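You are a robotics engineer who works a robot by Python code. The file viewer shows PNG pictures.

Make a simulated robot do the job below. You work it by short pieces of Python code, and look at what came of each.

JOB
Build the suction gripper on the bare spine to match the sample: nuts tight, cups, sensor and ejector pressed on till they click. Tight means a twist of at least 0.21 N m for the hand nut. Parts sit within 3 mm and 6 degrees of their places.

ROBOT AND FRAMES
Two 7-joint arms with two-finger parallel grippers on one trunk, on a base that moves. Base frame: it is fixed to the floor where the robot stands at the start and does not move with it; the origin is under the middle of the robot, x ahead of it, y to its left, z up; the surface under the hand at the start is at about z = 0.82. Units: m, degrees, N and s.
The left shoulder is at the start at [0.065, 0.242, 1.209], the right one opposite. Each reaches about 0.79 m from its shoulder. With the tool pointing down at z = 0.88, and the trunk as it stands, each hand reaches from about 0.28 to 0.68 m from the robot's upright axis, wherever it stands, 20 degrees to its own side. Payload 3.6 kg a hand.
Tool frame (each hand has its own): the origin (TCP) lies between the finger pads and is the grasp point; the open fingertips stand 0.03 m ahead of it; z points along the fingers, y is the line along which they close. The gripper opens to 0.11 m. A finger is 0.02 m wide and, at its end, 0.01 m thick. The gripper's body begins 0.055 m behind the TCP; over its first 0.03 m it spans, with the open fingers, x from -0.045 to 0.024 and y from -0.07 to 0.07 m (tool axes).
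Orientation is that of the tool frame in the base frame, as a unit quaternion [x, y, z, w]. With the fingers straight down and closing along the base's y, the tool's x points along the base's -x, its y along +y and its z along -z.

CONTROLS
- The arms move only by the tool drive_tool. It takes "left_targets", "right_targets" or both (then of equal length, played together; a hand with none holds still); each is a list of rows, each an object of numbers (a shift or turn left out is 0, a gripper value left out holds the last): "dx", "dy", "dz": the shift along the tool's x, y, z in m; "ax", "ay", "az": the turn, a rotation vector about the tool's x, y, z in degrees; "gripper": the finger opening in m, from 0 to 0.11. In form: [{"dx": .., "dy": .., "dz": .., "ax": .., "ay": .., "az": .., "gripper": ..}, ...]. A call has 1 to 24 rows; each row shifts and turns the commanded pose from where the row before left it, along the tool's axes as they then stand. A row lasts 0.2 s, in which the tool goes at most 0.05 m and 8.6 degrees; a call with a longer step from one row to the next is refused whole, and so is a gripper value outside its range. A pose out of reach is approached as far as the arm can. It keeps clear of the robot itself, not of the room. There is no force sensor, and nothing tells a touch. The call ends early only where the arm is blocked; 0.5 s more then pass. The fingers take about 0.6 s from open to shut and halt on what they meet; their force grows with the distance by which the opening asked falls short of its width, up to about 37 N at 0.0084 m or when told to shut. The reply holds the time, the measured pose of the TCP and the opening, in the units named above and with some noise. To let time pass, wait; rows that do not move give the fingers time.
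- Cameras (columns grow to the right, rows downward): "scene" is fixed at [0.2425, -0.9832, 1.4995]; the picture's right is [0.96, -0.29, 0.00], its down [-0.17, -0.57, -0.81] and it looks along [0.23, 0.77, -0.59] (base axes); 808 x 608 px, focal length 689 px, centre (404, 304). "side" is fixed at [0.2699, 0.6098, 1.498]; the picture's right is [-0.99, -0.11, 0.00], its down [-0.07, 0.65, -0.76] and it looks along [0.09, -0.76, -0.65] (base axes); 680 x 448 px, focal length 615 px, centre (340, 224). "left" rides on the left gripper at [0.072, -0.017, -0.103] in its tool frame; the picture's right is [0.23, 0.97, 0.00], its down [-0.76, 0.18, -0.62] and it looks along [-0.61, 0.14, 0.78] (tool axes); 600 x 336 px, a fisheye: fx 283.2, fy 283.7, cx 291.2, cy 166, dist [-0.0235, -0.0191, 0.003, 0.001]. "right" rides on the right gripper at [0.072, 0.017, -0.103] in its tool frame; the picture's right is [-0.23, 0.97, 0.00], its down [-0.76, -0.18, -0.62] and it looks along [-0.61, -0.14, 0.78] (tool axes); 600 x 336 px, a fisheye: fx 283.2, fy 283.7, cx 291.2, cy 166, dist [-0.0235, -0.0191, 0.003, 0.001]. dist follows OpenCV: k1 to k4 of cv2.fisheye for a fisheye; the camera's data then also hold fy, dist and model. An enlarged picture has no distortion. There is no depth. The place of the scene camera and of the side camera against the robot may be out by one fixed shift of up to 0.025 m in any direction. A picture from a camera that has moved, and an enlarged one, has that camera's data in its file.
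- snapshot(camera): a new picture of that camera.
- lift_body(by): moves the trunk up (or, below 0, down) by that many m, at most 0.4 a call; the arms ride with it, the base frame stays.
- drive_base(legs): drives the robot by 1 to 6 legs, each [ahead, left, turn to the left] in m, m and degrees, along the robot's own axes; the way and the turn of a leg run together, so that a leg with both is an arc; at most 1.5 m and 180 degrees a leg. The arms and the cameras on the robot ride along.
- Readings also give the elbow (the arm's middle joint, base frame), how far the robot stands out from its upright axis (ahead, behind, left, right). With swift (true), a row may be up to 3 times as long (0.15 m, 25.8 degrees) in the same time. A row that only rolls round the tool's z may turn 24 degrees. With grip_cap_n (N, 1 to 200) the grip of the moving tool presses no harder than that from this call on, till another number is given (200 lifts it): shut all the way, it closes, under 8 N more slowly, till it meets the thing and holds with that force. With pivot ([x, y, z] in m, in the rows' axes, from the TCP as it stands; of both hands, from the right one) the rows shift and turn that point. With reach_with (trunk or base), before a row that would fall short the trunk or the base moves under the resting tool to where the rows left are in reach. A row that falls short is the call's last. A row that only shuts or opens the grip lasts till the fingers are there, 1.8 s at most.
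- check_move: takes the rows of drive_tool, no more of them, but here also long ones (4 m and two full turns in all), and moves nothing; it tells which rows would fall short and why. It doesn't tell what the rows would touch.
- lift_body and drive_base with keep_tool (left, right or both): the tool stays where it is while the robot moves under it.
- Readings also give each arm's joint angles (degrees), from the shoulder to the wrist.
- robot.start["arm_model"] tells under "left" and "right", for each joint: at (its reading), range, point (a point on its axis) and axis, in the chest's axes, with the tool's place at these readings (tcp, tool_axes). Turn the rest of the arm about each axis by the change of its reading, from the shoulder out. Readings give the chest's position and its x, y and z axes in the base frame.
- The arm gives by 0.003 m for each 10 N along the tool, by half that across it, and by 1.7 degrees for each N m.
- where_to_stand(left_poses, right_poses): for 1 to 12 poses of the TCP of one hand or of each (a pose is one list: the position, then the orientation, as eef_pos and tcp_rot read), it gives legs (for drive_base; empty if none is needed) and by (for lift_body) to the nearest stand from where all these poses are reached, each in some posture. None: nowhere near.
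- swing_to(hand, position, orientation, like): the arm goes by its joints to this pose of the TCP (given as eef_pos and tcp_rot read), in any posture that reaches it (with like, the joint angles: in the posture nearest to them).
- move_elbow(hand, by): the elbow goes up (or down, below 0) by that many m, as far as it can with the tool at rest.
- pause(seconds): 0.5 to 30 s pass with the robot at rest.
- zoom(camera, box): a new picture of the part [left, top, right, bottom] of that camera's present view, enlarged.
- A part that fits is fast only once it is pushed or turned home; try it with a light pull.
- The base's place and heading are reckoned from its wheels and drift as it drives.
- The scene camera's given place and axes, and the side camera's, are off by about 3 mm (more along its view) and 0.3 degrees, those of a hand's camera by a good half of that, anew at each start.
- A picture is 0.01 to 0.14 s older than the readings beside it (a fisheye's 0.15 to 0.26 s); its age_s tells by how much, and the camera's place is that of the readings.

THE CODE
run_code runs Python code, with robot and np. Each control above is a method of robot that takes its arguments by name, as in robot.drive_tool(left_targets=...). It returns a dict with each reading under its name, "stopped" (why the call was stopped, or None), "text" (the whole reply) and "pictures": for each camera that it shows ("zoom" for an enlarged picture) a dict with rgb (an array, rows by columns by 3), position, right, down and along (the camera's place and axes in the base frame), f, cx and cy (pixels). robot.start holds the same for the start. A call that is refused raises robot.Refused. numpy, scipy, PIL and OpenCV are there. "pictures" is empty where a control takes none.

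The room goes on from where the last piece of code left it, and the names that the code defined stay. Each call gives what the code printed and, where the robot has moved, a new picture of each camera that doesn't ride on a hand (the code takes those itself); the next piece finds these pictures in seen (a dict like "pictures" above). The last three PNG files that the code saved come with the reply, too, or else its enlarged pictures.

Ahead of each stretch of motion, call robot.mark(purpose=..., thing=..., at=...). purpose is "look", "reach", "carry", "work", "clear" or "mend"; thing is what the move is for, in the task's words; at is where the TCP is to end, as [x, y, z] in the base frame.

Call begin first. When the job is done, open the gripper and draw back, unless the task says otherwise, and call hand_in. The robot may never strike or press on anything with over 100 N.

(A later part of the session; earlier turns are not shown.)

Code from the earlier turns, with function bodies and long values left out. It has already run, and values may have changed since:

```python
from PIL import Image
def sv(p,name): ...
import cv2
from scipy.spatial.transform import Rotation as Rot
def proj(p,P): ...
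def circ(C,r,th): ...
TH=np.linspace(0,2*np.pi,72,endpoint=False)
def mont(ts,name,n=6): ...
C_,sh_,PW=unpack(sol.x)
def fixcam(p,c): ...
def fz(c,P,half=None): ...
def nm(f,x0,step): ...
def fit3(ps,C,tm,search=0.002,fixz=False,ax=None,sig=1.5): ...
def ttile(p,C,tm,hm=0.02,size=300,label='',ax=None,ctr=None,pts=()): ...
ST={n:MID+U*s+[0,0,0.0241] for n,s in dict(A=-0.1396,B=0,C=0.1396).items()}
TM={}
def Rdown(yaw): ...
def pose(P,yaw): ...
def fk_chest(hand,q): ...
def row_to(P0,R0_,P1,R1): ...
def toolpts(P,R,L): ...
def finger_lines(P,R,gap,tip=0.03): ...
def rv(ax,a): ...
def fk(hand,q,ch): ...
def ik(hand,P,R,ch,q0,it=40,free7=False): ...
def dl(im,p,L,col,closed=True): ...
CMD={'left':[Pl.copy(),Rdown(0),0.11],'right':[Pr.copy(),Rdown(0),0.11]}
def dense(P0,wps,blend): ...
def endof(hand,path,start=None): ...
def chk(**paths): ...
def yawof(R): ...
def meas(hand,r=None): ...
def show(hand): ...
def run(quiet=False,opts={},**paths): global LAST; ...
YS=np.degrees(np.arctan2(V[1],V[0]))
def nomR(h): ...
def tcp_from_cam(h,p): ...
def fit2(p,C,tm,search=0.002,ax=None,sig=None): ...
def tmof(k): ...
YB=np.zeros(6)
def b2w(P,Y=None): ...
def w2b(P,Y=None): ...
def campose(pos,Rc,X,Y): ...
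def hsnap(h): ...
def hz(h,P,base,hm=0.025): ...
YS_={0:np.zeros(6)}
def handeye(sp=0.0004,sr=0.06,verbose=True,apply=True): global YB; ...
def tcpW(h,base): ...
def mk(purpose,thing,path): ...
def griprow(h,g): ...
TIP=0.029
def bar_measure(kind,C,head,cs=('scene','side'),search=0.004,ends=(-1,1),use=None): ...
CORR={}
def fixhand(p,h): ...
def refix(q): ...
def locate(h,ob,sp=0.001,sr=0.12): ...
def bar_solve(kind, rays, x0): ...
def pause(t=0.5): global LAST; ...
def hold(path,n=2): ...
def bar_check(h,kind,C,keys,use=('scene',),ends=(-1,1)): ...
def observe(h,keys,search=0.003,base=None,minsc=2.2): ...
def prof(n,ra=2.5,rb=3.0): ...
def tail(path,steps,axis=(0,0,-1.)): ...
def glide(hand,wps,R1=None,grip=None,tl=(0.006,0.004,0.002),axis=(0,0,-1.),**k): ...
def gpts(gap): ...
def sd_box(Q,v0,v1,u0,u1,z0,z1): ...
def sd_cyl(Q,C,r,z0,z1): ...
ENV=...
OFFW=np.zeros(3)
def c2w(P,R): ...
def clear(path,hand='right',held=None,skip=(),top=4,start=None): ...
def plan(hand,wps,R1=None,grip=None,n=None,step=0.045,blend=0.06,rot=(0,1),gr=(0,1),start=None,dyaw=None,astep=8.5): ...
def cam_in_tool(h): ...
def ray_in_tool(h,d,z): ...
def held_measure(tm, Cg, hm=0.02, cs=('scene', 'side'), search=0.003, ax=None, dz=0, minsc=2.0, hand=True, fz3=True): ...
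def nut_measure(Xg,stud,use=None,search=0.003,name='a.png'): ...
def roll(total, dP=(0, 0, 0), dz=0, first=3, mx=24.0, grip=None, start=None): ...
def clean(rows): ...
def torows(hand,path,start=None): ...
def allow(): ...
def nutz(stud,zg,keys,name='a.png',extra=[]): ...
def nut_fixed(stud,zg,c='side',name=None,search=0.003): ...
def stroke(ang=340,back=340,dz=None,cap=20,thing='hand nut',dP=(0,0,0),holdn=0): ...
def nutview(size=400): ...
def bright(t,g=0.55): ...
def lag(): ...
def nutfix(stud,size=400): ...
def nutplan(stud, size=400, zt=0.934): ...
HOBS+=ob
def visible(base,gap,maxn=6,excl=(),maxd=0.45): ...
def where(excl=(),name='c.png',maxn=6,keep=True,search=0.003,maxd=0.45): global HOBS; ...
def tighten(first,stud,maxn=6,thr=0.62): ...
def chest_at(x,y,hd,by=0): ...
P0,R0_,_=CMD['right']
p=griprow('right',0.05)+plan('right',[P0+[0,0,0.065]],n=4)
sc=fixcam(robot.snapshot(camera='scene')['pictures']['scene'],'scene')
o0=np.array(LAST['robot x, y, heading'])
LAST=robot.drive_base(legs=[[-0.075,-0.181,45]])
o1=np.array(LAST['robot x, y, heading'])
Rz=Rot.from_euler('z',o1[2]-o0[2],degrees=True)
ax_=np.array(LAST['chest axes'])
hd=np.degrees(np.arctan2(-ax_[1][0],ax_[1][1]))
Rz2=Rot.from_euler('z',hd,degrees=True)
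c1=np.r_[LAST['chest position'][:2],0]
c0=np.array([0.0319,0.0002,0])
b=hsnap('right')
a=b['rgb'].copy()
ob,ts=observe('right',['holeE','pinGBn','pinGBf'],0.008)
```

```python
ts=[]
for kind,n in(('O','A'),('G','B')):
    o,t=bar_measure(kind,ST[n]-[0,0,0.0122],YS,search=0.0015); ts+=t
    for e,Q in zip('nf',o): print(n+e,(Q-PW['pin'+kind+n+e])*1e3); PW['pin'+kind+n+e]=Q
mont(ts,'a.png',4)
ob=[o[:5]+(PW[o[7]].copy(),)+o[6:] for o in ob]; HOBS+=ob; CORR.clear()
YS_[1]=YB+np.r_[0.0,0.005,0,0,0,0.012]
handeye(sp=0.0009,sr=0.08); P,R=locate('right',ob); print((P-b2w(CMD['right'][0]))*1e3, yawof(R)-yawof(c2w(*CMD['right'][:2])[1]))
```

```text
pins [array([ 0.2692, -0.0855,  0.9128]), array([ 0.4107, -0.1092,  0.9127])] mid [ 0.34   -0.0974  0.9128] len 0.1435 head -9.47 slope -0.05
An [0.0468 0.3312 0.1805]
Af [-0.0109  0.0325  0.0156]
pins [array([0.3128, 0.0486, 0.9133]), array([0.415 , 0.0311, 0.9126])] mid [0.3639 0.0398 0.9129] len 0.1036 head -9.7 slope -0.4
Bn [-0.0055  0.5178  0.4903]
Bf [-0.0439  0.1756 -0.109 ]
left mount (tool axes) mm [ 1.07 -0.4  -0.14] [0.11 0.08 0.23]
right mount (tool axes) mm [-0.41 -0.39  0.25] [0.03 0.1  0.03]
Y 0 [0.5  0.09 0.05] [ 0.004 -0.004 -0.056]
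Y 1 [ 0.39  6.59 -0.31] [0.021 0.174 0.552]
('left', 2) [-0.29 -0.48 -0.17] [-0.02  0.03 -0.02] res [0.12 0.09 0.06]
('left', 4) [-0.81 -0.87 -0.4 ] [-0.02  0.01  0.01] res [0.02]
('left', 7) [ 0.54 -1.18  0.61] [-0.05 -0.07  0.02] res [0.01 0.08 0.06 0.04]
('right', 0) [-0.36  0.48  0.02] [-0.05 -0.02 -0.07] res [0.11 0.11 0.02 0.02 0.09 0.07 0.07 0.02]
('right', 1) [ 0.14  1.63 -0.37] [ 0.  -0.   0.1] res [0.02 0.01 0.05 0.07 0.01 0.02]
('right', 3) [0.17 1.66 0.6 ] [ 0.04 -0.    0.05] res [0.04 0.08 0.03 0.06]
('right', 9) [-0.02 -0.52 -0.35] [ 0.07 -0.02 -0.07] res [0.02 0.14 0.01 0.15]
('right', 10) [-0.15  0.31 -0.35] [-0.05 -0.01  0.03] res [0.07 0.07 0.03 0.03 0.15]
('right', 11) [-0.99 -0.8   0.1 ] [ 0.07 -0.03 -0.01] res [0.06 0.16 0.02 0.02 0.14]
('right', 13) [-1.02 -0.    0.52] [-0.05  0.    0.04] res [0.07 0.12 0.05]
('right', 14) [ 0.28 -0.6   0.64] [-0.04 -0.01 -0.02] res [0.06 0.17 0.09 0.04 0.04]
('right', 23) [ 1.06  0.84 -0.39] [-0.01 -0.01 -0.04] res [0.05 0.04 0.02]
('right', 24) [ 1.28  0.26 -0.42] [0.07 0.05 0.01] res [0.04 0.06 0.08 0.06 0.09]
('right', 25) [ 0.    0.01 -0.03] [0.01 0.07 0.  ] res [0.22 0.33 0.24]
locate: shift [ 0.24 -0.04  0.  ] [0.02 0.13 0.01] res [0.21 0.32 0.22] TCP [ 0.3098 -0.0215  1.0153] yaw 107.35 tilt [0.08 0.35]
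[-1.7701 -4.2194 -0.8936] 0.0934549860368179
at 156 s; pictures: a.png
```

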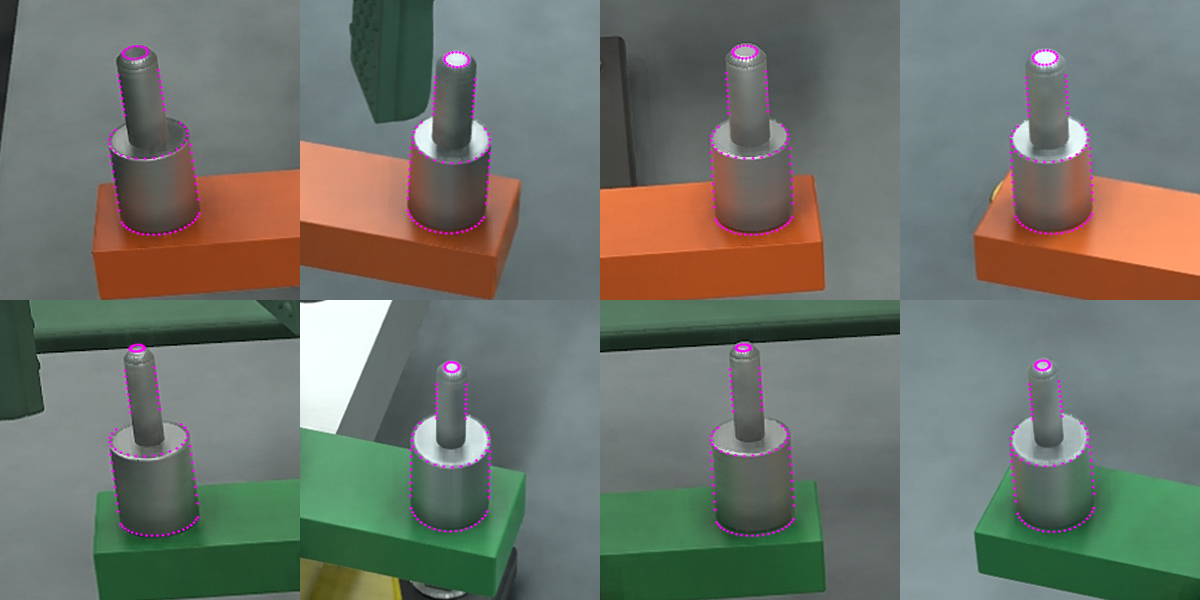

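```python
def refit_pin(k,cs=('scene','side')):
    Q=np.r_[PW[k][:2],0.9128]; ps=[fz(c,Q+[0,0,0.018]) for c in cs]; tm=tmof(k)
    X=fit3(ps,Q,tm,0.001,fixz=True); print(k,X,np.round((X-PW[k])*1e3,2)); PW[k]=X
    return [ttile(p,X,tm,hm=0.03,size=300,ctr=X+[0,0,0.015]) for p in ps]
ts=refit_pin('pinGBn')+refit_pin('pinOAn'); mont(ts,'a.png',4)
HOBS=[o if o[1]==0 else o[:5]+(PW[o[7]].copy(),)+o[6:] for o in HOBS]; CORR.clear()
handeye(sp=0.0009,sr=0.08,verbose=False); print(YB); P,R=locate('right',[o for o in HOBS if o[1]==1])
CMD['right'][0]=w2b(P+[0.0007,0.001,0.0005])
def Wc(P): return w2b(np.array(P,float)-OFFW)
def Rc_(yaw,tilt=0): return Rot.from_rotvec([0,0,-YB[5]])*Rdown(yaw)*Rot.from_euler('y',tilt,degrees=True)
def curW(): return b2w(CMD['right'][0])+OFFW
def Wp(L): return [Wc(p) for p in L]
Gn=PW['nut3']+[0,0,TIP-0.0115]; P0=curW()
for yaw in(60,100,130):
    p=hold(glide('right',Wp([[0.48,-0.22,1.01],np.r_[Gn[:2]+[0,0.02],0.985],Gn]),Rc_(yaw),rot=(0.0,0.85),blend=0.1,step=0.048),1)
    c=clear(p,top=5); chk(right=p)
    e=endof('right',p); hov=ST['C']+[0,0,0.0422]
    for y2 in(262,300,330):
        p2=glide('right',Wp([Gn+[0,0.01,0.11],[0.49,-0.2,1.02],hov+[0,-0.01,0.05],hov]),Rc_(y2),start=e,dyaw=y2-yaw,blend=0.1,step=0.048); print(yaw,y2,len(p2),end=' '); chk(right=p+p2)
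```

```text
pinGBn [0.3128 0.048  0.9128] [ 0.04 -0.53 -0.47]
pinOAn [ 0.2692 -0.0856  0.9128] [ 0.   -0.05 -0.05]
[ 0.0006  0.0068 -0.0008  0.0001  0.0009  0.0117]
locate: shift [ 0.08 -0.01 -0.06] [0.01 0.04 0.  ] res [0.07 0.07 0.07] TCP [ 0.3096 -0.0214  1.0145] yaw 107.46 tilt [0.06 0.14]
clear: [('nut3', 9.0, 21), ('table', 9.7, 21), ('pinAf', 32.8, 3), ('block', 35.9, 21), ('brass4', 41.4, 21)] of 23
right 23 rows: every row is in reach
60 262 28 right 51 rows: every row is in reach
60 300 33 right 56 rows: every row is in reach
60 330 36 right 59 rows: right hand would fall short: row 19, 20 (row 19: joint 7 at its end (1 is at the shoulder); short by 0.017 m and 9.0 degrees; another posture of the arm reaches the last pose; with reach_with the robot looks for a place from which the rows are in reach)
clear: [('nut3', 9.0, 21), ('table', 9.7, 21), ('pinAf', 32.6, 3), ('block', 35.8, 21), ('ejector', 43.8, 21)] of 23
right 23 rows: every row is in reach
100 262 25 right 48 rows: every row is in reach
100 300 28 right 51 rows: every row is in reach
100 330 31 right 54 rows: right hand would fall short: row 17, 18 (row 17: joint 7 at its end (1 is at the shoulder); short by 0.017 m and 7.0 degrees; another posture of the arm reaches the last pose; with reach_with the robot looks for a place from which the rows are in reach)
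clear: [('nut3', 9.0, 21), ('table', 9.7, 21), ('pinAf', 32.6, 3), ('block', 46.6, 21), ('brass4', 47.1, 21)] of 23
right 23 rows: every row is in reach
130 262 25 right 48 rows: every row is in reach
130 300 25 right 48 rows: every row is in reach
130 330 28 right 51 rows: right hand would fall short: row 16, 17 (row 16: joint 7 at its end (1 is at the shoulder); short by 0.017 m and 7.0 degrees; another posture of the arm reaches the last pose; with reach_with the robot looks for a place from which the rows are in reach)
at 156 s; pictures: scene, side, a.png
```

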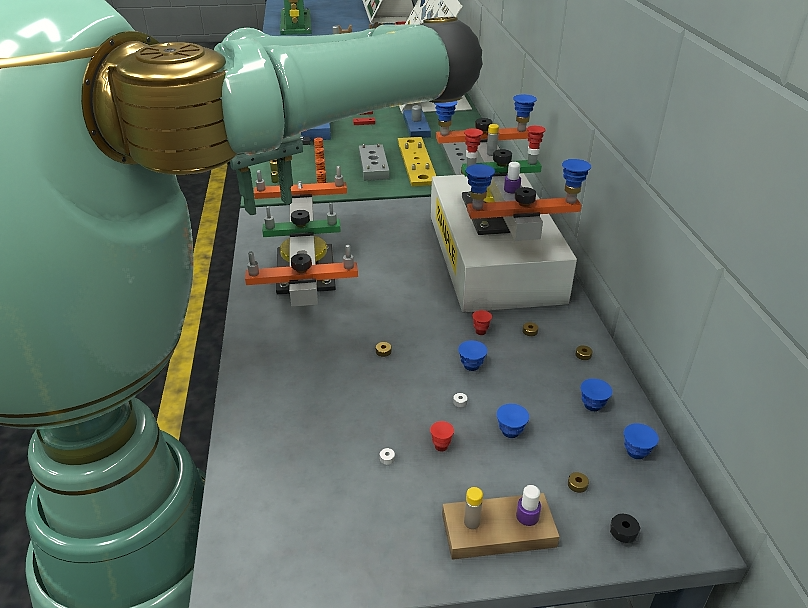

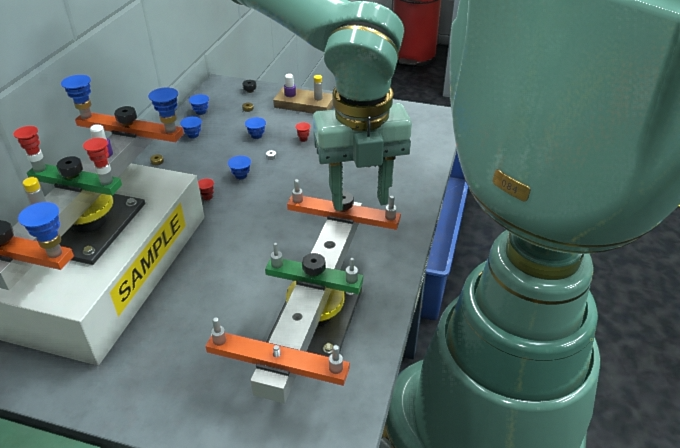

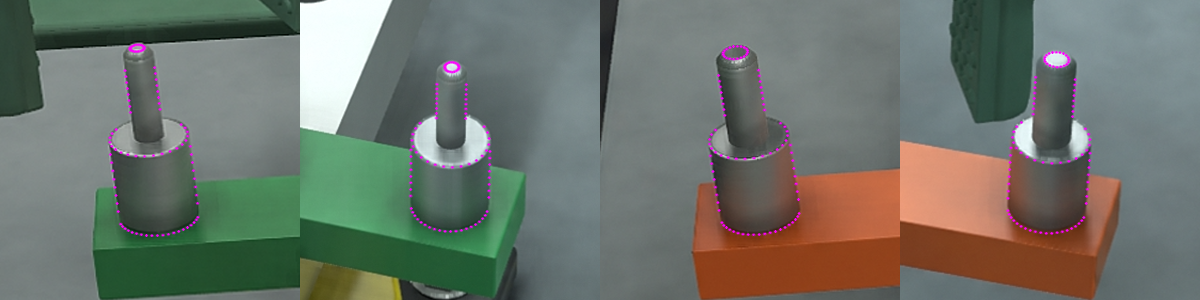

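```python
def run(quiet=False,opts={},cut=None,**paths):
    global LAST
    n=max(len(p) for p in paths.values()); paths={h:list(p)+[(p[-1][0],p[-1][1],None)]*(n-len(p)) for h,p in paths.items()}
    cuts=[0,n] if n<=24 else ([0,cut,n] if cut and cut<=24 and n-cut<=24 else [0,min(24,max(n-5,n-24)),n])
    for a,b in zip(cuts[:-1],cuts[1:]):
        r=robot.drive_tool(**{h+'_targets':torows(h,p[a:b]) for h,p in paths.items()},**opts); LAST=r
        for h,p in paths.items(): CMD[h]=endof(h,p[a:b])
        if r['stopped']:
            print('STOPPED',r['text']); raise RuntimeError('stopped')
    if not quiet:
        for h in paths: show(h)
    return r
p=hold(glide('right',Wp([[0.48,-0.22,1.01],np.r_[Gn[:2]+[0,0.02],0.985],Gn]),Rc_(130),rot=(0.0,0.85),blend=0.1,step=0.049),2)
mk('reach','hand nut',p); run(right=p); sv(hsnap('right'),'b.png')
P,R=where(search=0.005); print((P-curW())*1e3,R.inv().apply(PW['nut3']-P))
```

```text
right t 160.4 P [ 0.6006 -0.6093  0.8589] err mm [-0.4  2.3 -2.1] rot err [ 0.1  -0.05 -0.15] gap 0.0497 q [113.3, 113.6, -138.8, 71.0, 112.1, -67.2, -105.6] elbow [0.3559, -0.6054, 1.2037] chest [0.0259, -0.176, 1.2598]
['nut3', 'blue4']
locate: shift [0.03 3.02 0.95] [ 0.09 -0.02  0.06] res [0.02 0.04] TCP [ 0.6071 -0.5995  0.86  ] yaw 129.83 tilt [ 0.13 -0.02]
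[0.164  2.8537 0.0967] [0.0021 0.002  0.0176]
at 160 s; pictures: scene, side, b.png, c.png
```

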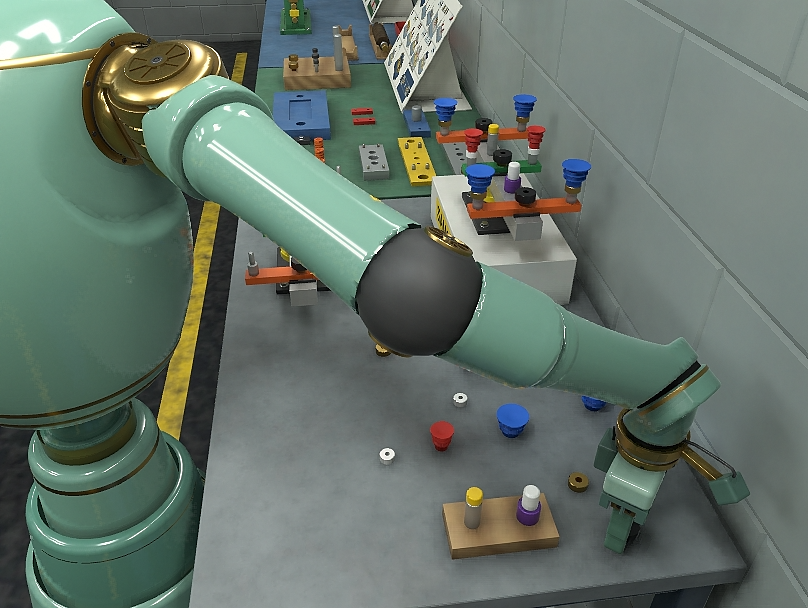

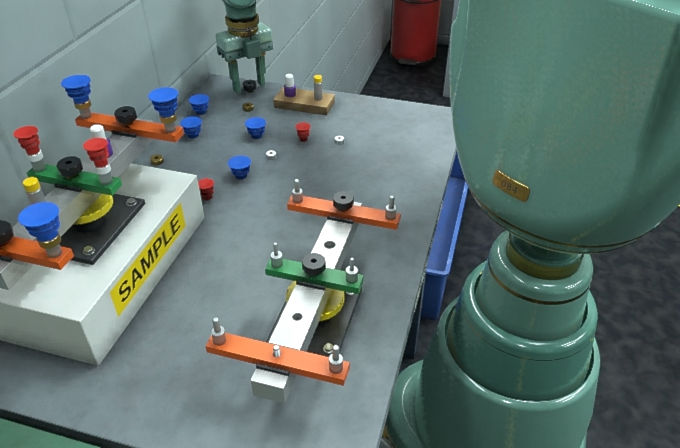

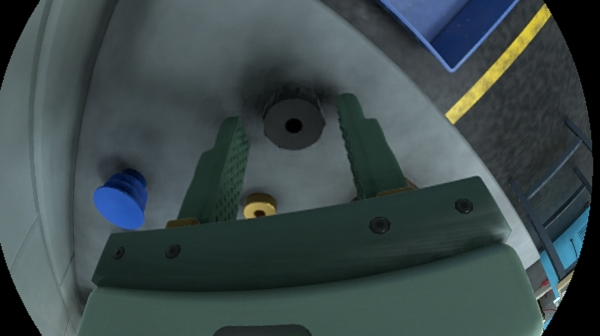

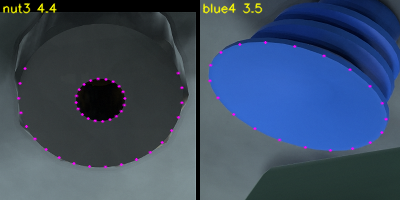

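```python
ob,_=observe('right',['nut3','blue4']); HOBS+=ob
def centre_close(d,g0,g=0.0,thing='',opts={},holdn=0):
    P0=CMD['right'][0]+Rot.from_rotvec(-YB[3:]).apply(d); R0_=CMD['right'][1]
    p=hold([(P0,R0_,g0-0.005),(P0,R0_,g0-0.009),(P0,R0_,g)],holdn); mk('reach',thing,p); run(right=p,opts=opts)
d=PW['nut3']+[0,0,TIP-0.0115]-P; d[2]=0; centre_close(d,0.05,thing='hand nut')
PW.pop('nut3'); ENV.pop('nut3'); CORR.clear(); handeye(sp=0.0009,sr=0.08,verbose=False); print(YB)
hov=ST['C']+[0,0,0.0212+0.0175+0.004]; P0=curW()
p=hold(glide('right',Wp([P0+[0,0.01,0.11],[0.50,-0.2,1.02],hov+[0,-0.01,0.05],hov]),Rc_(292),dyaw=162,blend=0.1,step=0.049,tl=(0.005,0.004,0.002)),2)
c=clear(p,held=(0.016,0.0175,0.0387,0.009),top=6)
mk('carry','hand nut',p); run(right=p); sv(hsnap('right'),'b.png')
P,R=where(search=0.004)
X,ts=held_measure(TM['nut'],P+R.apply([0,0,0.0175]),dz=-0.012,hm=0.028,minsc=3); mont(ts,'a.png'); print((X-ST['C'])*1e3,R.inv().apply(X-P),(P-curW())*1e3)
```

```text
right t 161.5 P [ 0.6001 -0.6144  0.8595] err mm [-0.7  0.  -1.5] rot err [ 0.05 -0.15  0.25] gap 0.0301 q [113.4, 113.9, -138.7, 70.5, 112.3, -67.4, -106.9] elbow [0.3553, -0.6045, 1.2046] chest [0.0257, -0.1759, 1.2598]
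[ 0.0004  0.0083 -0.0003 -0.0006  0.0007  0.0128]
clear: [('table', 3.2, 0), ('studC', 6.3, 24), ('barC', 16.0, 24), ('spine', 22.0, 24), ('pinBf', 28.8, 16), ('postCn', 36.4, 24)] of 27
right t 168.0 P [0.389  0.1682 0.9679] err mm [-1.1 -1.  -0.2] rot err [-0.25  0.03  0.08] gap 0.0301 q [84.1, 6.6, -91.6, 64.5, 112.1, -99.9, -156.2] elbow [0.4339, -0.1161, 1.1977] chest [0.025, -0.1758, 1.2608]
['pinOCn', 'pinOCf']
locate: shift [ 0.77 -1.44  1.19] [-0.05 -0.    0.12] res [0.05 0.03] TCP [0.3857 0.1746 0.9676] yaw -68.0 tilt [-0.46  0.03]
part [0.3859 0.1739 0.9495] res [0.2, 0.1, 0.2]
[-0.658 -3.564 24.496] [-0.0006 -0.0001  0.0181] [-0.8036 -2.8072 -0.1014]
at 168 s; pictures: scene, side, b.png, c.png, a.png
```

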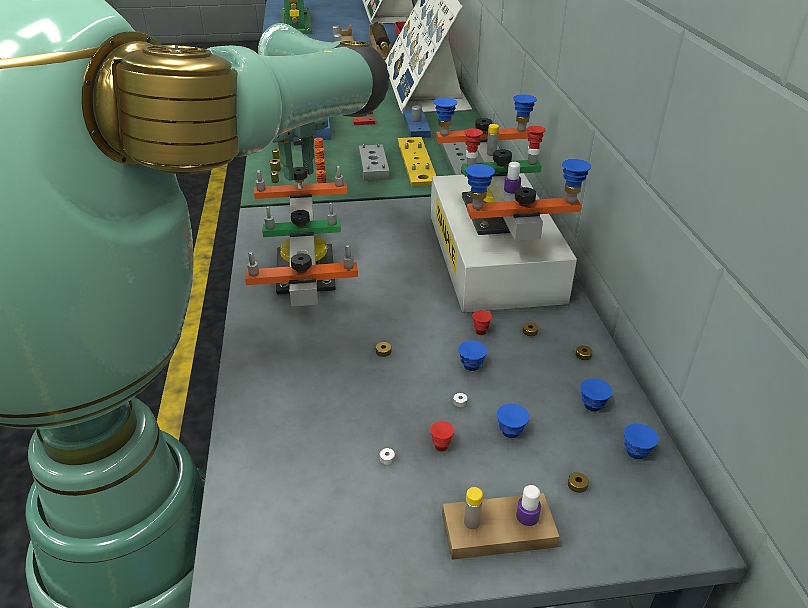

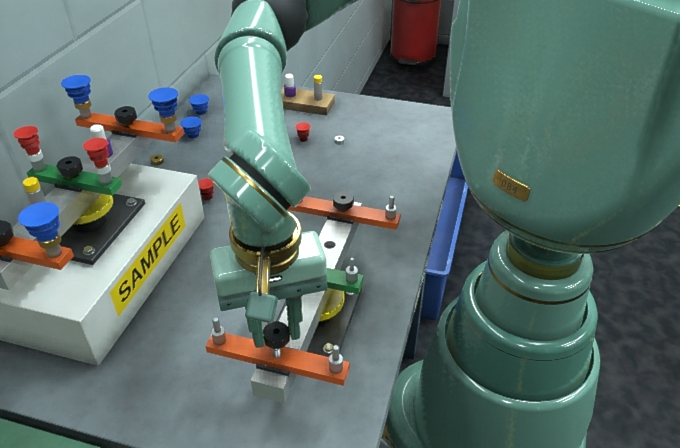

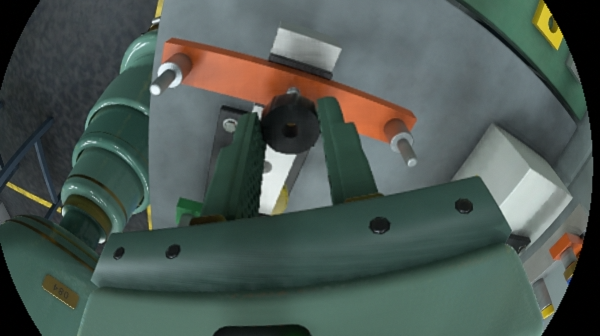

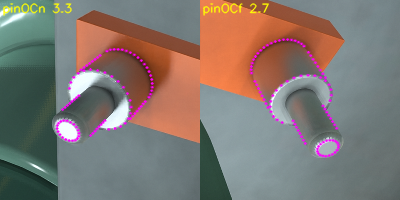

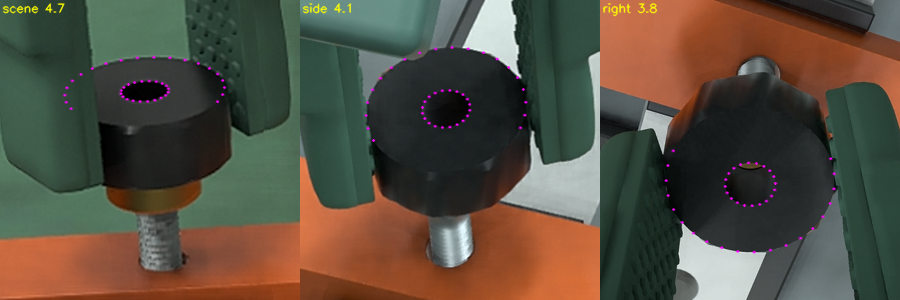

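```python
LOG=[]
def dcmd(d): return Rot.from_rotvec(-YB[3:]).apply(d)
ob,_=observe('right',['pinOCn','pinOCf']); HOBS+=ob
d=dcmd(ST['C']-X); P0=CMD['right'][0]; R0_=CMD['right'][1]
p=hold([(P0+[d[0]*.5,d[1]*.5,-0.0005],R0_,None),(P0+[d[0]*.9,d[1]*.9,-0.0012],R0_,None),(P0+[d[0],d[1],-0.0022],R0_,None)],1)
mk('carry','hand nut',p); run(right=p)
X,ts=held_measure(TM['nut'],ST['C']+[0,0,0.0225],dz=-0.012,hm=0.028,minsc=3,hand=False); print((X-ST['C'])*1e3)
d=dcmd(ST['C']-X); P0=CMD['right'][0]
if np.linalg.norm(d[:2])<0.0015:
    p=[(P0+[d[0]*.7,d[1]*.7,-0.001],R0_,None),(P0+[d[0]*.8,d[1]*.8,-0.003],R0_,None),(P0+[d[0]*.8,d[1]*.8,-0.006],R0_,None),(P0+[d[0]*.8,d[1]*.8,0.9388-X[2]-0.0008],R0_,None)]
    mk('carry','hand nut',p); run(right=p); z,t=nut_fixed(ST['C'],0.939,c='scene'); ts.append(t[::4,::4].repeat(3,0).repeat(3,1)); z,t=nut_fixed(ST['C'],0.939); print(allow())
mont(ts,'a.png')
```

```text
right t 169.1 P [0.39   0.1721 0.9664] err mm [-0.8 -0.7  0.5] rot err [-0.25  0.03  0.08] gap 0.0301 q [83.8, 5.6, -91.3, 62.5, 111.8, -99.8, -157.3] elbow [0.4279, -0.1078, 1.1951] chest [0.025, -0.1758, 1.2608]
part [0.3869 0.1782 0.9472] res [0.1, 0.1]
[ 0.3905  0.8001 22.2072]
right t 170.0 P [0.3898 0.1707 0.9565] err mm [-0.7 -1.5 -0.3] rot err [-0.16 -0.03 -0.08] gap 0.0301 q [82.9, 5.5, -91.4, 62.2, 110.8, -98.9, -157.8] elbow [0.4263, -0.1127, 1.1901] chest [0.0251, -0.176, 1.2608]
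scene nut z 0.9397 side err [-0.  0.] gap to seat 5.68 score 4.4
side nut z 0.9390 side err [-0.06 -0.02] gap to seat 5.02 score 3.4
(350.0, -10.0)
at 170 s; pictures: scene, side, a.png
```

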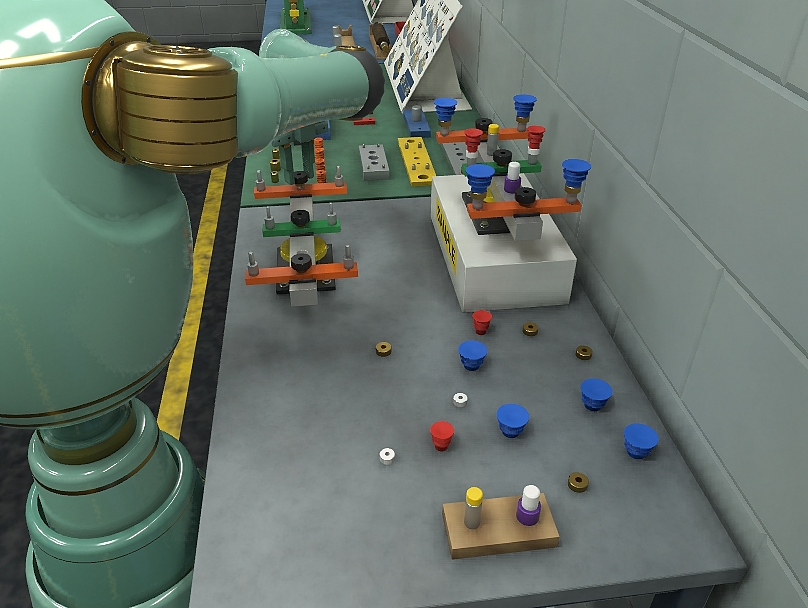

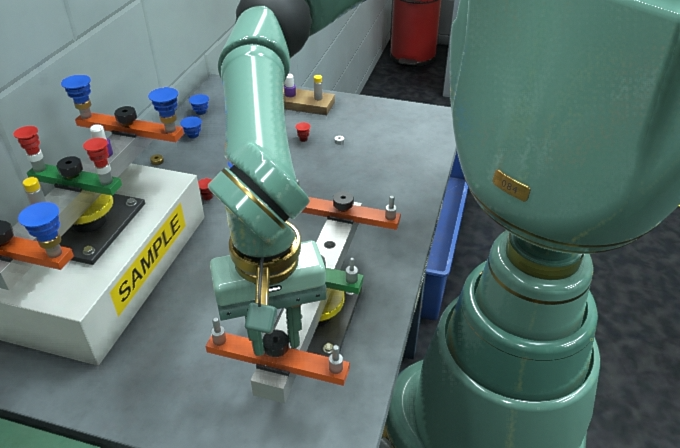

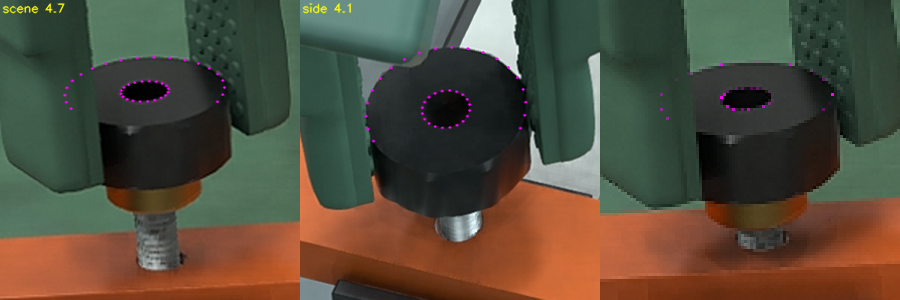

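```python
p=roll(338,dP=[0,0,-0.001],dz=0.0011,first=1); mk('work','hand nut',p); run(right=p); print(allow()); ts=[]
z,t=nut_fixed(ST['C'],0.9378); ts.append(t); nut_fixed(ST['C'],0.9378,c='scene')
if z<0.9383:
    for i in range(3):
        stroke(ang=338,back=338,cap=200,dP=[0,0,0.0004 if i==0 else 0]); z,t=nut_fixed(ST['C'],0.9377-0.00117*(i+1)); ts.append(t)
mont(ts,'a.png',4)
```

```text
right t 173.6 P [0.3895 0.1706 0.9555] err mm [-1.  -1.6  0.8] rot err [0.05 0.11 0.06] gap 0.0301 q [102.2, -1.3, -128.8, 62.6, 136.7, -70.6, 165.9] elbow [0.4105, -0.085, 1.2764] chest [0.0263, -0.1742, 1.2593]
(10.0, -350.0)
side nut z 0.9378 side err [0.02 0.01] gap to seat 3.82 score 3.5
scene nut z 0.9379 side err [-0.1   0.01] gap to seat 3.86 score 3.0
right t 182.2 P [0.3907 0.1708 0.9535] err mm [ 0.2 -1.4 -0.4] rot err [-0.05 -0.11 -0.04] gap 0.0303 q [101.0, -1.5, -128.5, 61.8, 135.9, -70.7, 166.1] elbow [0.4046, -0.0851, 1.2754] chest [0.0243, -0.1761, 1.2635]
gap at grip 0.0303 (10.0, -350.0)
side nut z 0.9366 side err [-0.03 -0.01] gap to seat 2.61 score 3.4
right t 190.4 P [0.3894 0.1714 0.9526] err mm [-1.1 -0.8 -0.1] rot err [-0.16  0.2  -0.3 ] gap 0.0309 q [101.0, -1.2, -127.7, 61.7, 135.8, -71.4, 166.5] elbow [0.4108, -0.086, 1.2701] chest [0.0246, -0.175, 1.26]
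gap at grip 0.0309 (10.0, -350.0)
side nut z 0.9354 side err [0.03 0.01] gap to seat 1.41 score 3.4
right t 198.7 P [0.3901 0.172  0.9511] err mm [-0.4 -0.2 -0.5] rot err [-0.11  0.05 -0.15] gap 0.0303 q [100.0, -0.9, -126.8, 61.5, 134.3, -71.9, 166.9] elbow [0.4082, -0.0861, 1.2707] chest [0.0269, -0.1752, 1.2619]
gap at grip 0.0303 (10.0, -350.0)
side nut z 0.9343 side err [-0.01 -0.  ] gap to seat 0.27 score 3.4
at 199 s; pictures: scene, side, a.png
```

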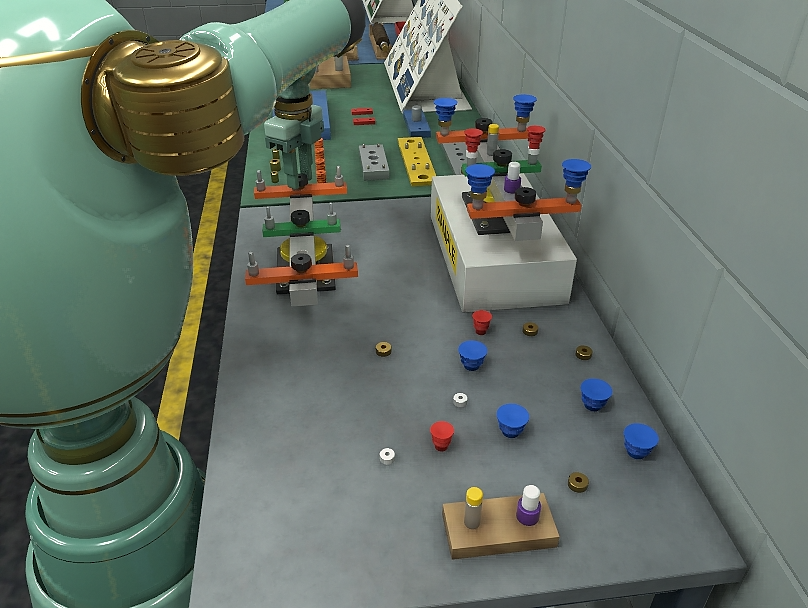

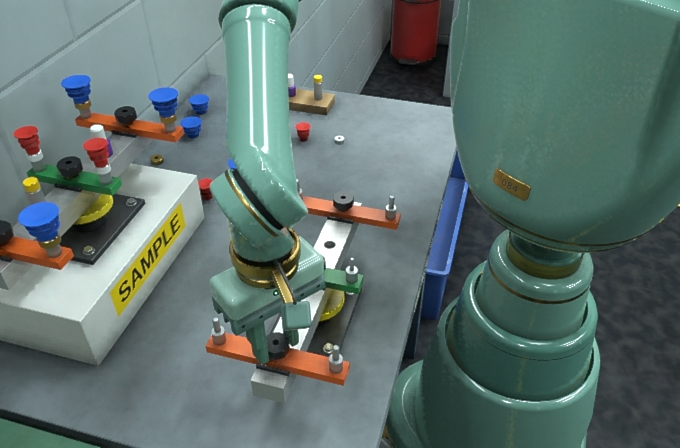

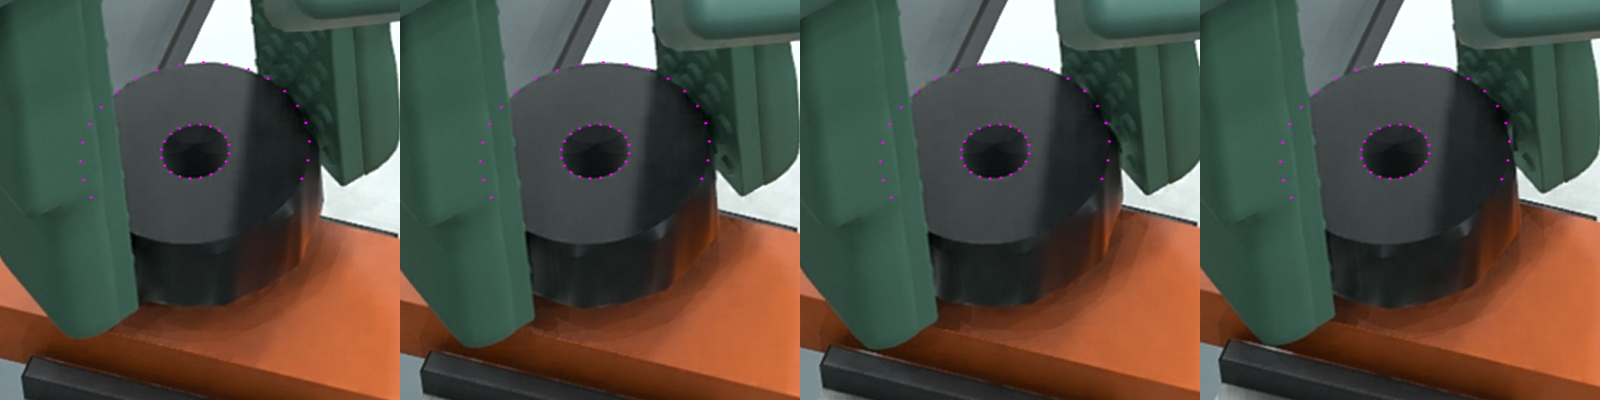

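```python
stroke(ang=0,back=268,cap=200); print(lag())
tighten(120,ST['C']); show('right')
z,t=nut_fixed(ST['C'],0.934); print(yawof(CMD['right'][1]))
```

```text
(0.2, 0.2)
120 lag (0.82, 1.07) 0.0305
right t 204.4 P [0.3899 0.1723 0.9513] err mm [-0.6  0.1  0. ] rot err [-0.09  0.07  1.07] gap 0.0305 q [87.8, 4.7, -102.1, 61.6, 116.1, -89.8, 27.7] elbow [0.4227, -0.1062, 1.2154] chest [0.0247, -0.1756, 1.2617]
side nut z 0.9340 side err [-0.08 -0.02] gap to seat -0.04 score 3.7
101.26931918525865
at 204 s; pictures: scene, side, a.png
```

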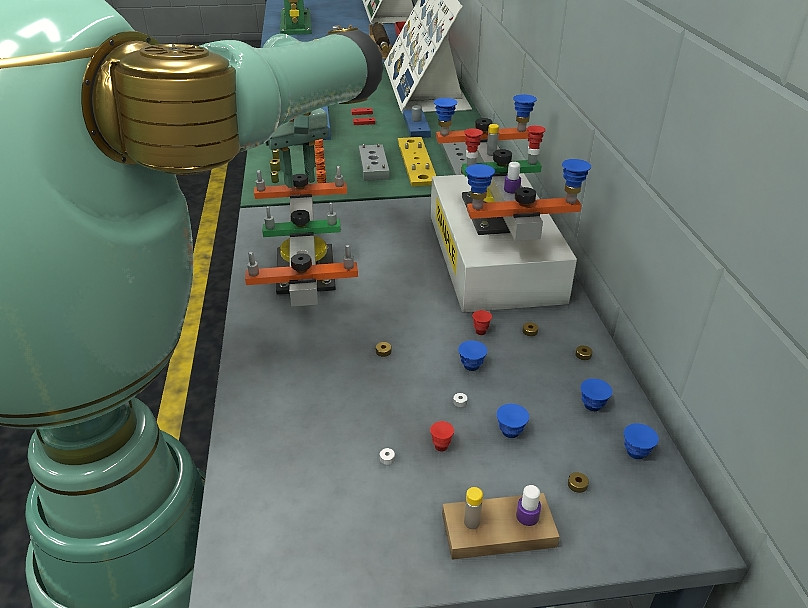

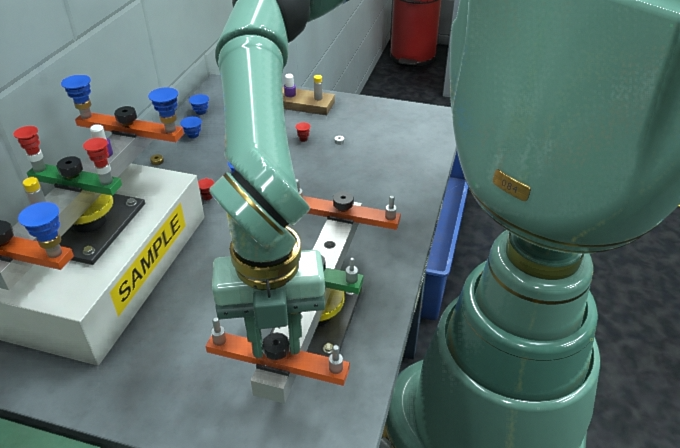

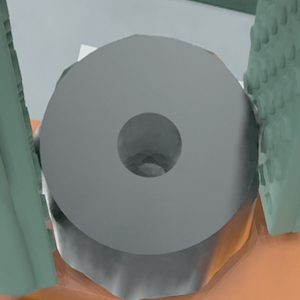

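```python
v0=nutplan(ST['C'],400)
p=roll(12,mx=8); mk('work','hand nut',p); run(right=p); print(lag()); mont([v0,nutplan(ST['C'],400)],'a.png')
ENV['nutC']=('c',ST['C'],0.016,0.913,0.934)
for k in('pinOCn','pinOCf'): refit_pin(k)
```

```text
right t 205.1 P [0.3889 0.1714 0.9508] err mm [-1.6 -0.8 -0.5] rot err [0.08 0.08 0.41] gap 0.0305 q [89.2, 4.3, -104.9, 61.6, 117.7, -87.6, 39.6] elbow [0.4275, -0.1045, 1.2223] chest [0.025, -0.1755, 1.262]
(0.27, 0.41)
pinOCn [0.3162 0.1895 0.9128] [ 0.03 -0.11 -0.15]
pinOCf [0.4576 0.1659 0.9128] [ 0.01  0.02 -0.12]
at 205 s; pictures: scene, side, a.png
```

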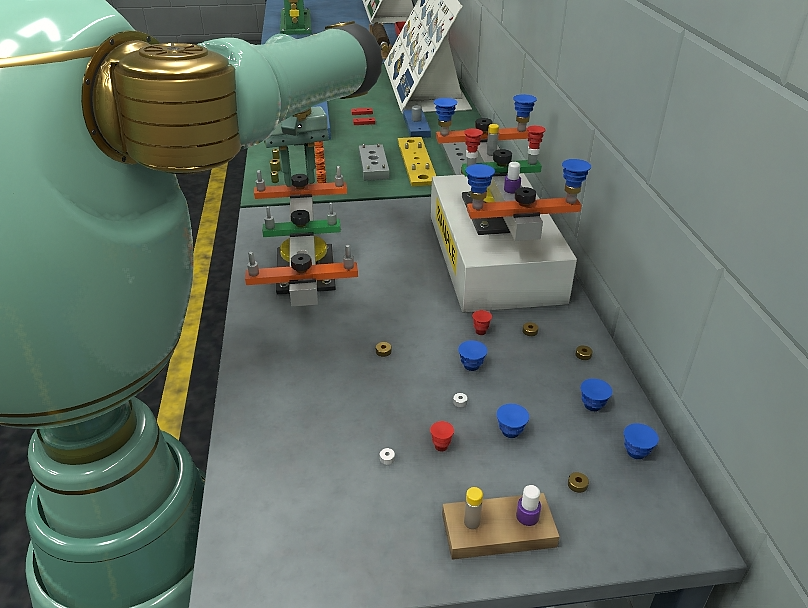

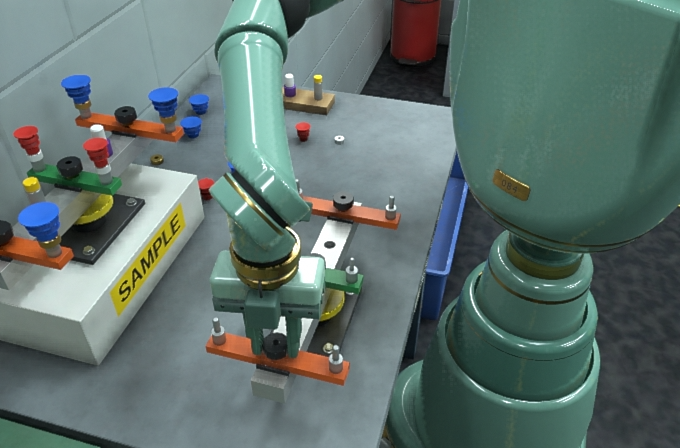

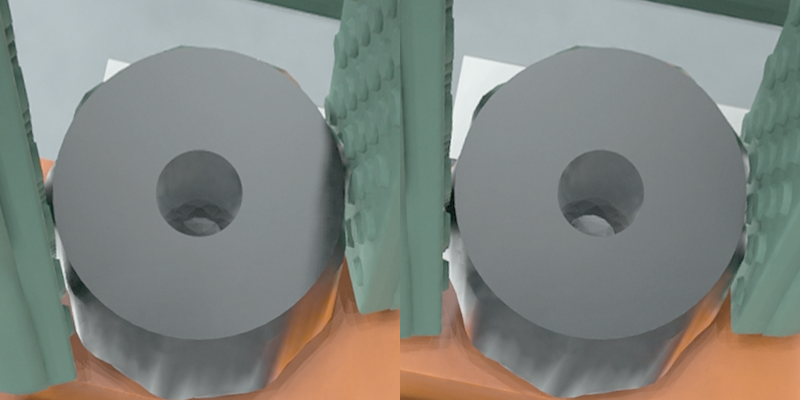

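```python
CORR.clear(); handeye(sp=0.001,sr=0.08,verbose=False); print(YB)
LOG=[(np.array([0.601,-0.6116,0.861]),np.array([0.6071,-0.5995,0.86])),(np.array([0.3901,0.1692,0.9681]),np.array([0.3857,0.1746,0.9676])),(np.array([0.3908,0.1728,0.9659]),np.array([0.3867,0.1789,0.9653]))]
def offs(Pw):
    A=np.array([l[1] for l in LOG]); Y=np.array([l[1]-b2w(l[0]) for l in LOG])
    k=lambda a,b:1.0+2.0*np.exp(-((a[:,None]-b[None])**2).sum(-1)/(2*0.25**2))+0.3*np.exp(-((a[:,None]-b[None])**2).sum(-1)/(2*0.03**2))
    return (k(np.atleast_2d(Pw),A)@np.linalg.solve(k(A,A)+0.45*np.eye(len(A)),Y))[0]
def Wc(P): P=np.array(P,float); return w2b(P-offs(P))
def curW(): P=b2w(CMD['right'][0]); return P+offs(P)
def c2w(P,R): Q=b2w(P); return Q+offs(Q),Rot.from_rotvec(YB[3:])*R
def logp(P): LOG.append((CMD['right'][0].copy(),np.array(P)))
SHW=np.array([0.2124,-0.334,1.26])
def route(Pa,Pb,za,zb,zc):
    # lift from Pa, arc outside the shoulder's near zone, come down on Pb
    A=np.r_[Pa[:2],za]; B=np.r_[Pb[:2],zb]; d=(B-A)[:2]; t=np.clip(((SHW[:2]-A[:2])@d)/(d@d),0.25,0.75); M=A[:2]+t*d; r=np.linalg.norm(M-SHW[:2])
    if r<0.275: M=SHW[:2]+(M-SHW[:2])/r*0.275
    return [A,np.r_[M,zc],B,np.array(Pb)]
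def grasp_pose(k,depth,yaw,tilt=0):
    R=Rdown(yaw)*Rot.from_euler('y',tilt,degrees=True); G=PW[k]-[0,0,depth]   # centre of the fingertips' end
    return G-R.apply([0,0,TIP]),R
def Rb(R): return Rot.from_rotvec(-YB[3:])*R
def reach_path(k,depth,yaw,gap,tilt=0,zlift=None,zc=1.0,zb=None,via=None):
    G,R=grasp_pose(k,depth,yaw,tilt); P0=curW()
    wp=via or route(P0,G,zlift or 1.0,zb or 0.945,zc)
    return glide('right',Wp(wp),Rb(R),grip=gap,gr=(0.08,1),rot=(0.05,0.88),blend=0.08,step=0.049),G,R
P0=curW(); print(P0)
for k,yaw,tilt in(('brass1',80,0),('brass2',80,-10),('brass2',80,10),('brass3',0,7),('brass3',0,-7),('brass4',80,0),('white1',80,0),('white2',80,0),('red1',80,-10),('red1',80,0),('blue4',0,-7),('blue3',45,0),('blue3',80,0)):
    G,R=grasp_pose(k,0.007 if k[0] in'bw' and k[:2]!='bl' else 0.02,yaw,tilt); print(k,yaw,tilt,R.apply([0,0,-1]),end=' ')
    g=0.056 if k[:2]=='bl' else 0.042; clear([(Wc(G),Rb(R),g)],start=[Wc(G+[0,0,0.1]),Rb(R),g],skip=(k,),top=3)
```

```text
[ 0.0009  0.0076  0.     -0.      0.001   0.0127]
[0.3863 0.1781 0.9507]
brass1 80 0 [0. 0. 1.] clear: [('table', 3.2, 0), ('barA', 41.7, 0), ('postAf', 48.6, 0)] of 1
brass2 80 -10 [-0.0302 -0.171   0.9848] clear: [('table', 1.4, 0), ('samplespine', 15.1, 0), ('red1', 24.4, 0)] of 1
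brass2 80 10 [0.0302 0.171  0.9848] clear: [('samplespine', -14.9, 0), ('samplebarA', -10.7, 0), ('samplecupAf', -2.5, 0)] of 1
brass3 0 7 [0.1219 0.     0.9925] clear: [('wall', -23.4, 0), ('table', 1.9, 0), ('brass2', 47.8, 0)] of 1
brass3 0 -7 [-0.1219  0.      0.9925] clear: [('table', 1.9, 0), ('wall', 27.4, 0), ('brass2', 44.3, 0)] of 1
brass4 80 0 [0. 0. 1.] clear: [('table', 3.2, 0), ('block', 15.5, 0), ('ejector', 29.5, 0)] of 1
white1 80 0 [0. 0. 1.] clear: [('table', 3.0, 0), ('blue2', 33.3, 0), ('blue1', 41.6, 0)] of 1
white2 80 0 [0. 0. 1.] clear: [('table', 3.0, 0), ('red2', 19.0, 0), ('block', 79.3, 0)] of 1
red1 80 -10 [-0.0302 -0.171   0.9848] clear: [('table', 9.8, 0), ('samplecupAn', 20.6, 0), ('samplespine', 25.8, 0)] of 1
red1 80 0 [0. 0. 1.] clear: [('samplecupAn', -9.6, 0), ('samplebarA', 8.6, 0), ('table', 11.6, 0)] of 1
blue4 0 -7 [-0.1219  0.      0.9925] clear: [('table', 10.4, 0), ('wall', 25.1, 0), ('blue3', 26.1, 0)] of 1
blue3 45 0 [0. 0. 1.] clear: [('table', 11.7, 0), ('wall', 26.2, 0), ('blue4', 33.1, 0)] of 1
blue3 80 0 [0. 0. 1.] clear: [('table', 11.7, 0), ('wall', 28.8, 0), ('blue4', 56.3, 0)] of 1
at 205 s; pictures: none, as the robot has not moved
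```

```python
HELD={}
def release(gap,thing):
    robot.mark(purpose='clear',thing=thing,at=[float(v) for v in CMD['right'][0]]); run(right=griprow('right',gap),quiet=True)
def pick(k,thing,depth,yaw,gap,tilt=0,minc=0.001,skip=(),opts={},**kw):
    p,G,R=reach_path(k,depth,yaw,gap,tilt,**kw)
    c=clear(p,top=4,skip=skip)
    if c<minc: raise RuntimeError('too close')
    t=robot.check_move(right_targets=torows('right',p[::-1][::int(np.ceil(len(p)/24))][::-1]))['text']
    if 'every row' not in t: raise RuntimeError(t)
    p=p+[(p[-1][0],p[-1][1],0.0)]; mk('reach',thing,p); run(right=p,cut=len(p)-4,opts=opts)
    HELD.clear(); HELD.update(k=k,v=R.inv().apply(PW[k]-G),tilt=tilt,tm=tmof(k)); PW.pop(k); ENV.pop(k)
def carry(top,yaw,thing,held,zc=1.0,zlift=0.95,zb=None,via=None,minc=0.002,skip=('table',)):
    R=Rdown(yaw)*Rot.from_euler('y',HELD['tilt'],degrees=True); hov=np.array(top)-R.apply(HELD['v']); P0=curW()
    p=hold(glide('right',Wp(via or route(P0,hov,zlift,zb or zc+0.012,zc)),Rb(R),rot=(0.08,0.9),blend=0.08,step=0.049,tl=(0.005,0.004,0.002)),2)
    c=clear(p,held=held,top=4,skip=skip)
    if c<minc: raise RuntimeError('too close')
    t=robot.check_move(right_targets=torows('right',p[::-1][::int(np.ceil(len(p)/24))][::-1]))['text']
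    if 'every row' not in t: raise RuntimeError(t)
    mk('carry',thing,p); run(right=p,cut=len(p)-5)
def sight(tgt,hm=0.024,dz=-0.008,minsc=2.6,excl=(),search=0.003):
    P,R=where(name=None,excl=excl,search=0.004); logp(P)
    X,ts=held_measure(HELD['tm'],P+R.apply(HELD['v']),dz=dz,hm=hm,minsc=minsc,search=search); mont(ts,'a.png')
    if X is not None: print('off target mm',np.round((X-tgt)*1e3,2),'in tool',R.inv().apply(X-P),'expected',HELD['v'])
    return X
def pintop(k): return PW[k]+[0,0,0.038]
release(0.046,'hand nut')
pick('brass1','brass spacer ring',0.007,80,0.042)
T=pintop('pinOCf'); carry(T+[0,0,0.0135],80,'brass spacer ring',held=(0.012,0.022,0.032))
X=sight(T)
```

```text
clear: [('table', 3.2, 16), ('nutC', 6.8, 0), ('pinAf', 8.4, 8), ('brass1', 9.0, 14)] of 17
right t 210.3 P [ 0.4323 -0.2223  0.8522] err mm [-1.8  0.2 -1.6] rot err [-0.06  0.31  0.18] gap 0.0228 q [83.3, 70.8, -125.5, 125.8, 73.3, -66.5, 51.3] elbow [0.5, -0.4428, 1.2157] chest [0.0262, -0.1751, 1.2594]
clear: [('pinCf', 8.2, 15), ('pinAf', 11.6, 4), ('postCf', 23.6, 15), ('postAf', 27.3, 4)] of 18
right t 214.1 P [0.4598 0.1585 0.9847] err mm [-1.7 -0.4 -2.2] rot err [-0.06  0.31  0.18] gap 0.0228 q [93.0, 9.5, -104.2, 57.3, 123.5, -91.5, 40.7] elbow [0.4468, -0.1215, 1.2411] chest [0.0253, -0.1751, 1.2608]
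['pinOCn']
locate: shift [-2.31 -1.23  0.3 ] [-0.04  0.07  0.06] res [0.02] TCP [0.4568 0.1648 0.9847] yaw 80.15 tilt [-0.09  0.26]
part [0.4573 0.1664 0.9641] res [0.0, 0.1, 0.1]
off target mm [-0.3   0.49 13.32] in tool [-0.0017 -0.0003  0.0205] expected [0.    0.    0.022]
at 214 s; pictures: scene, side, a.png
```

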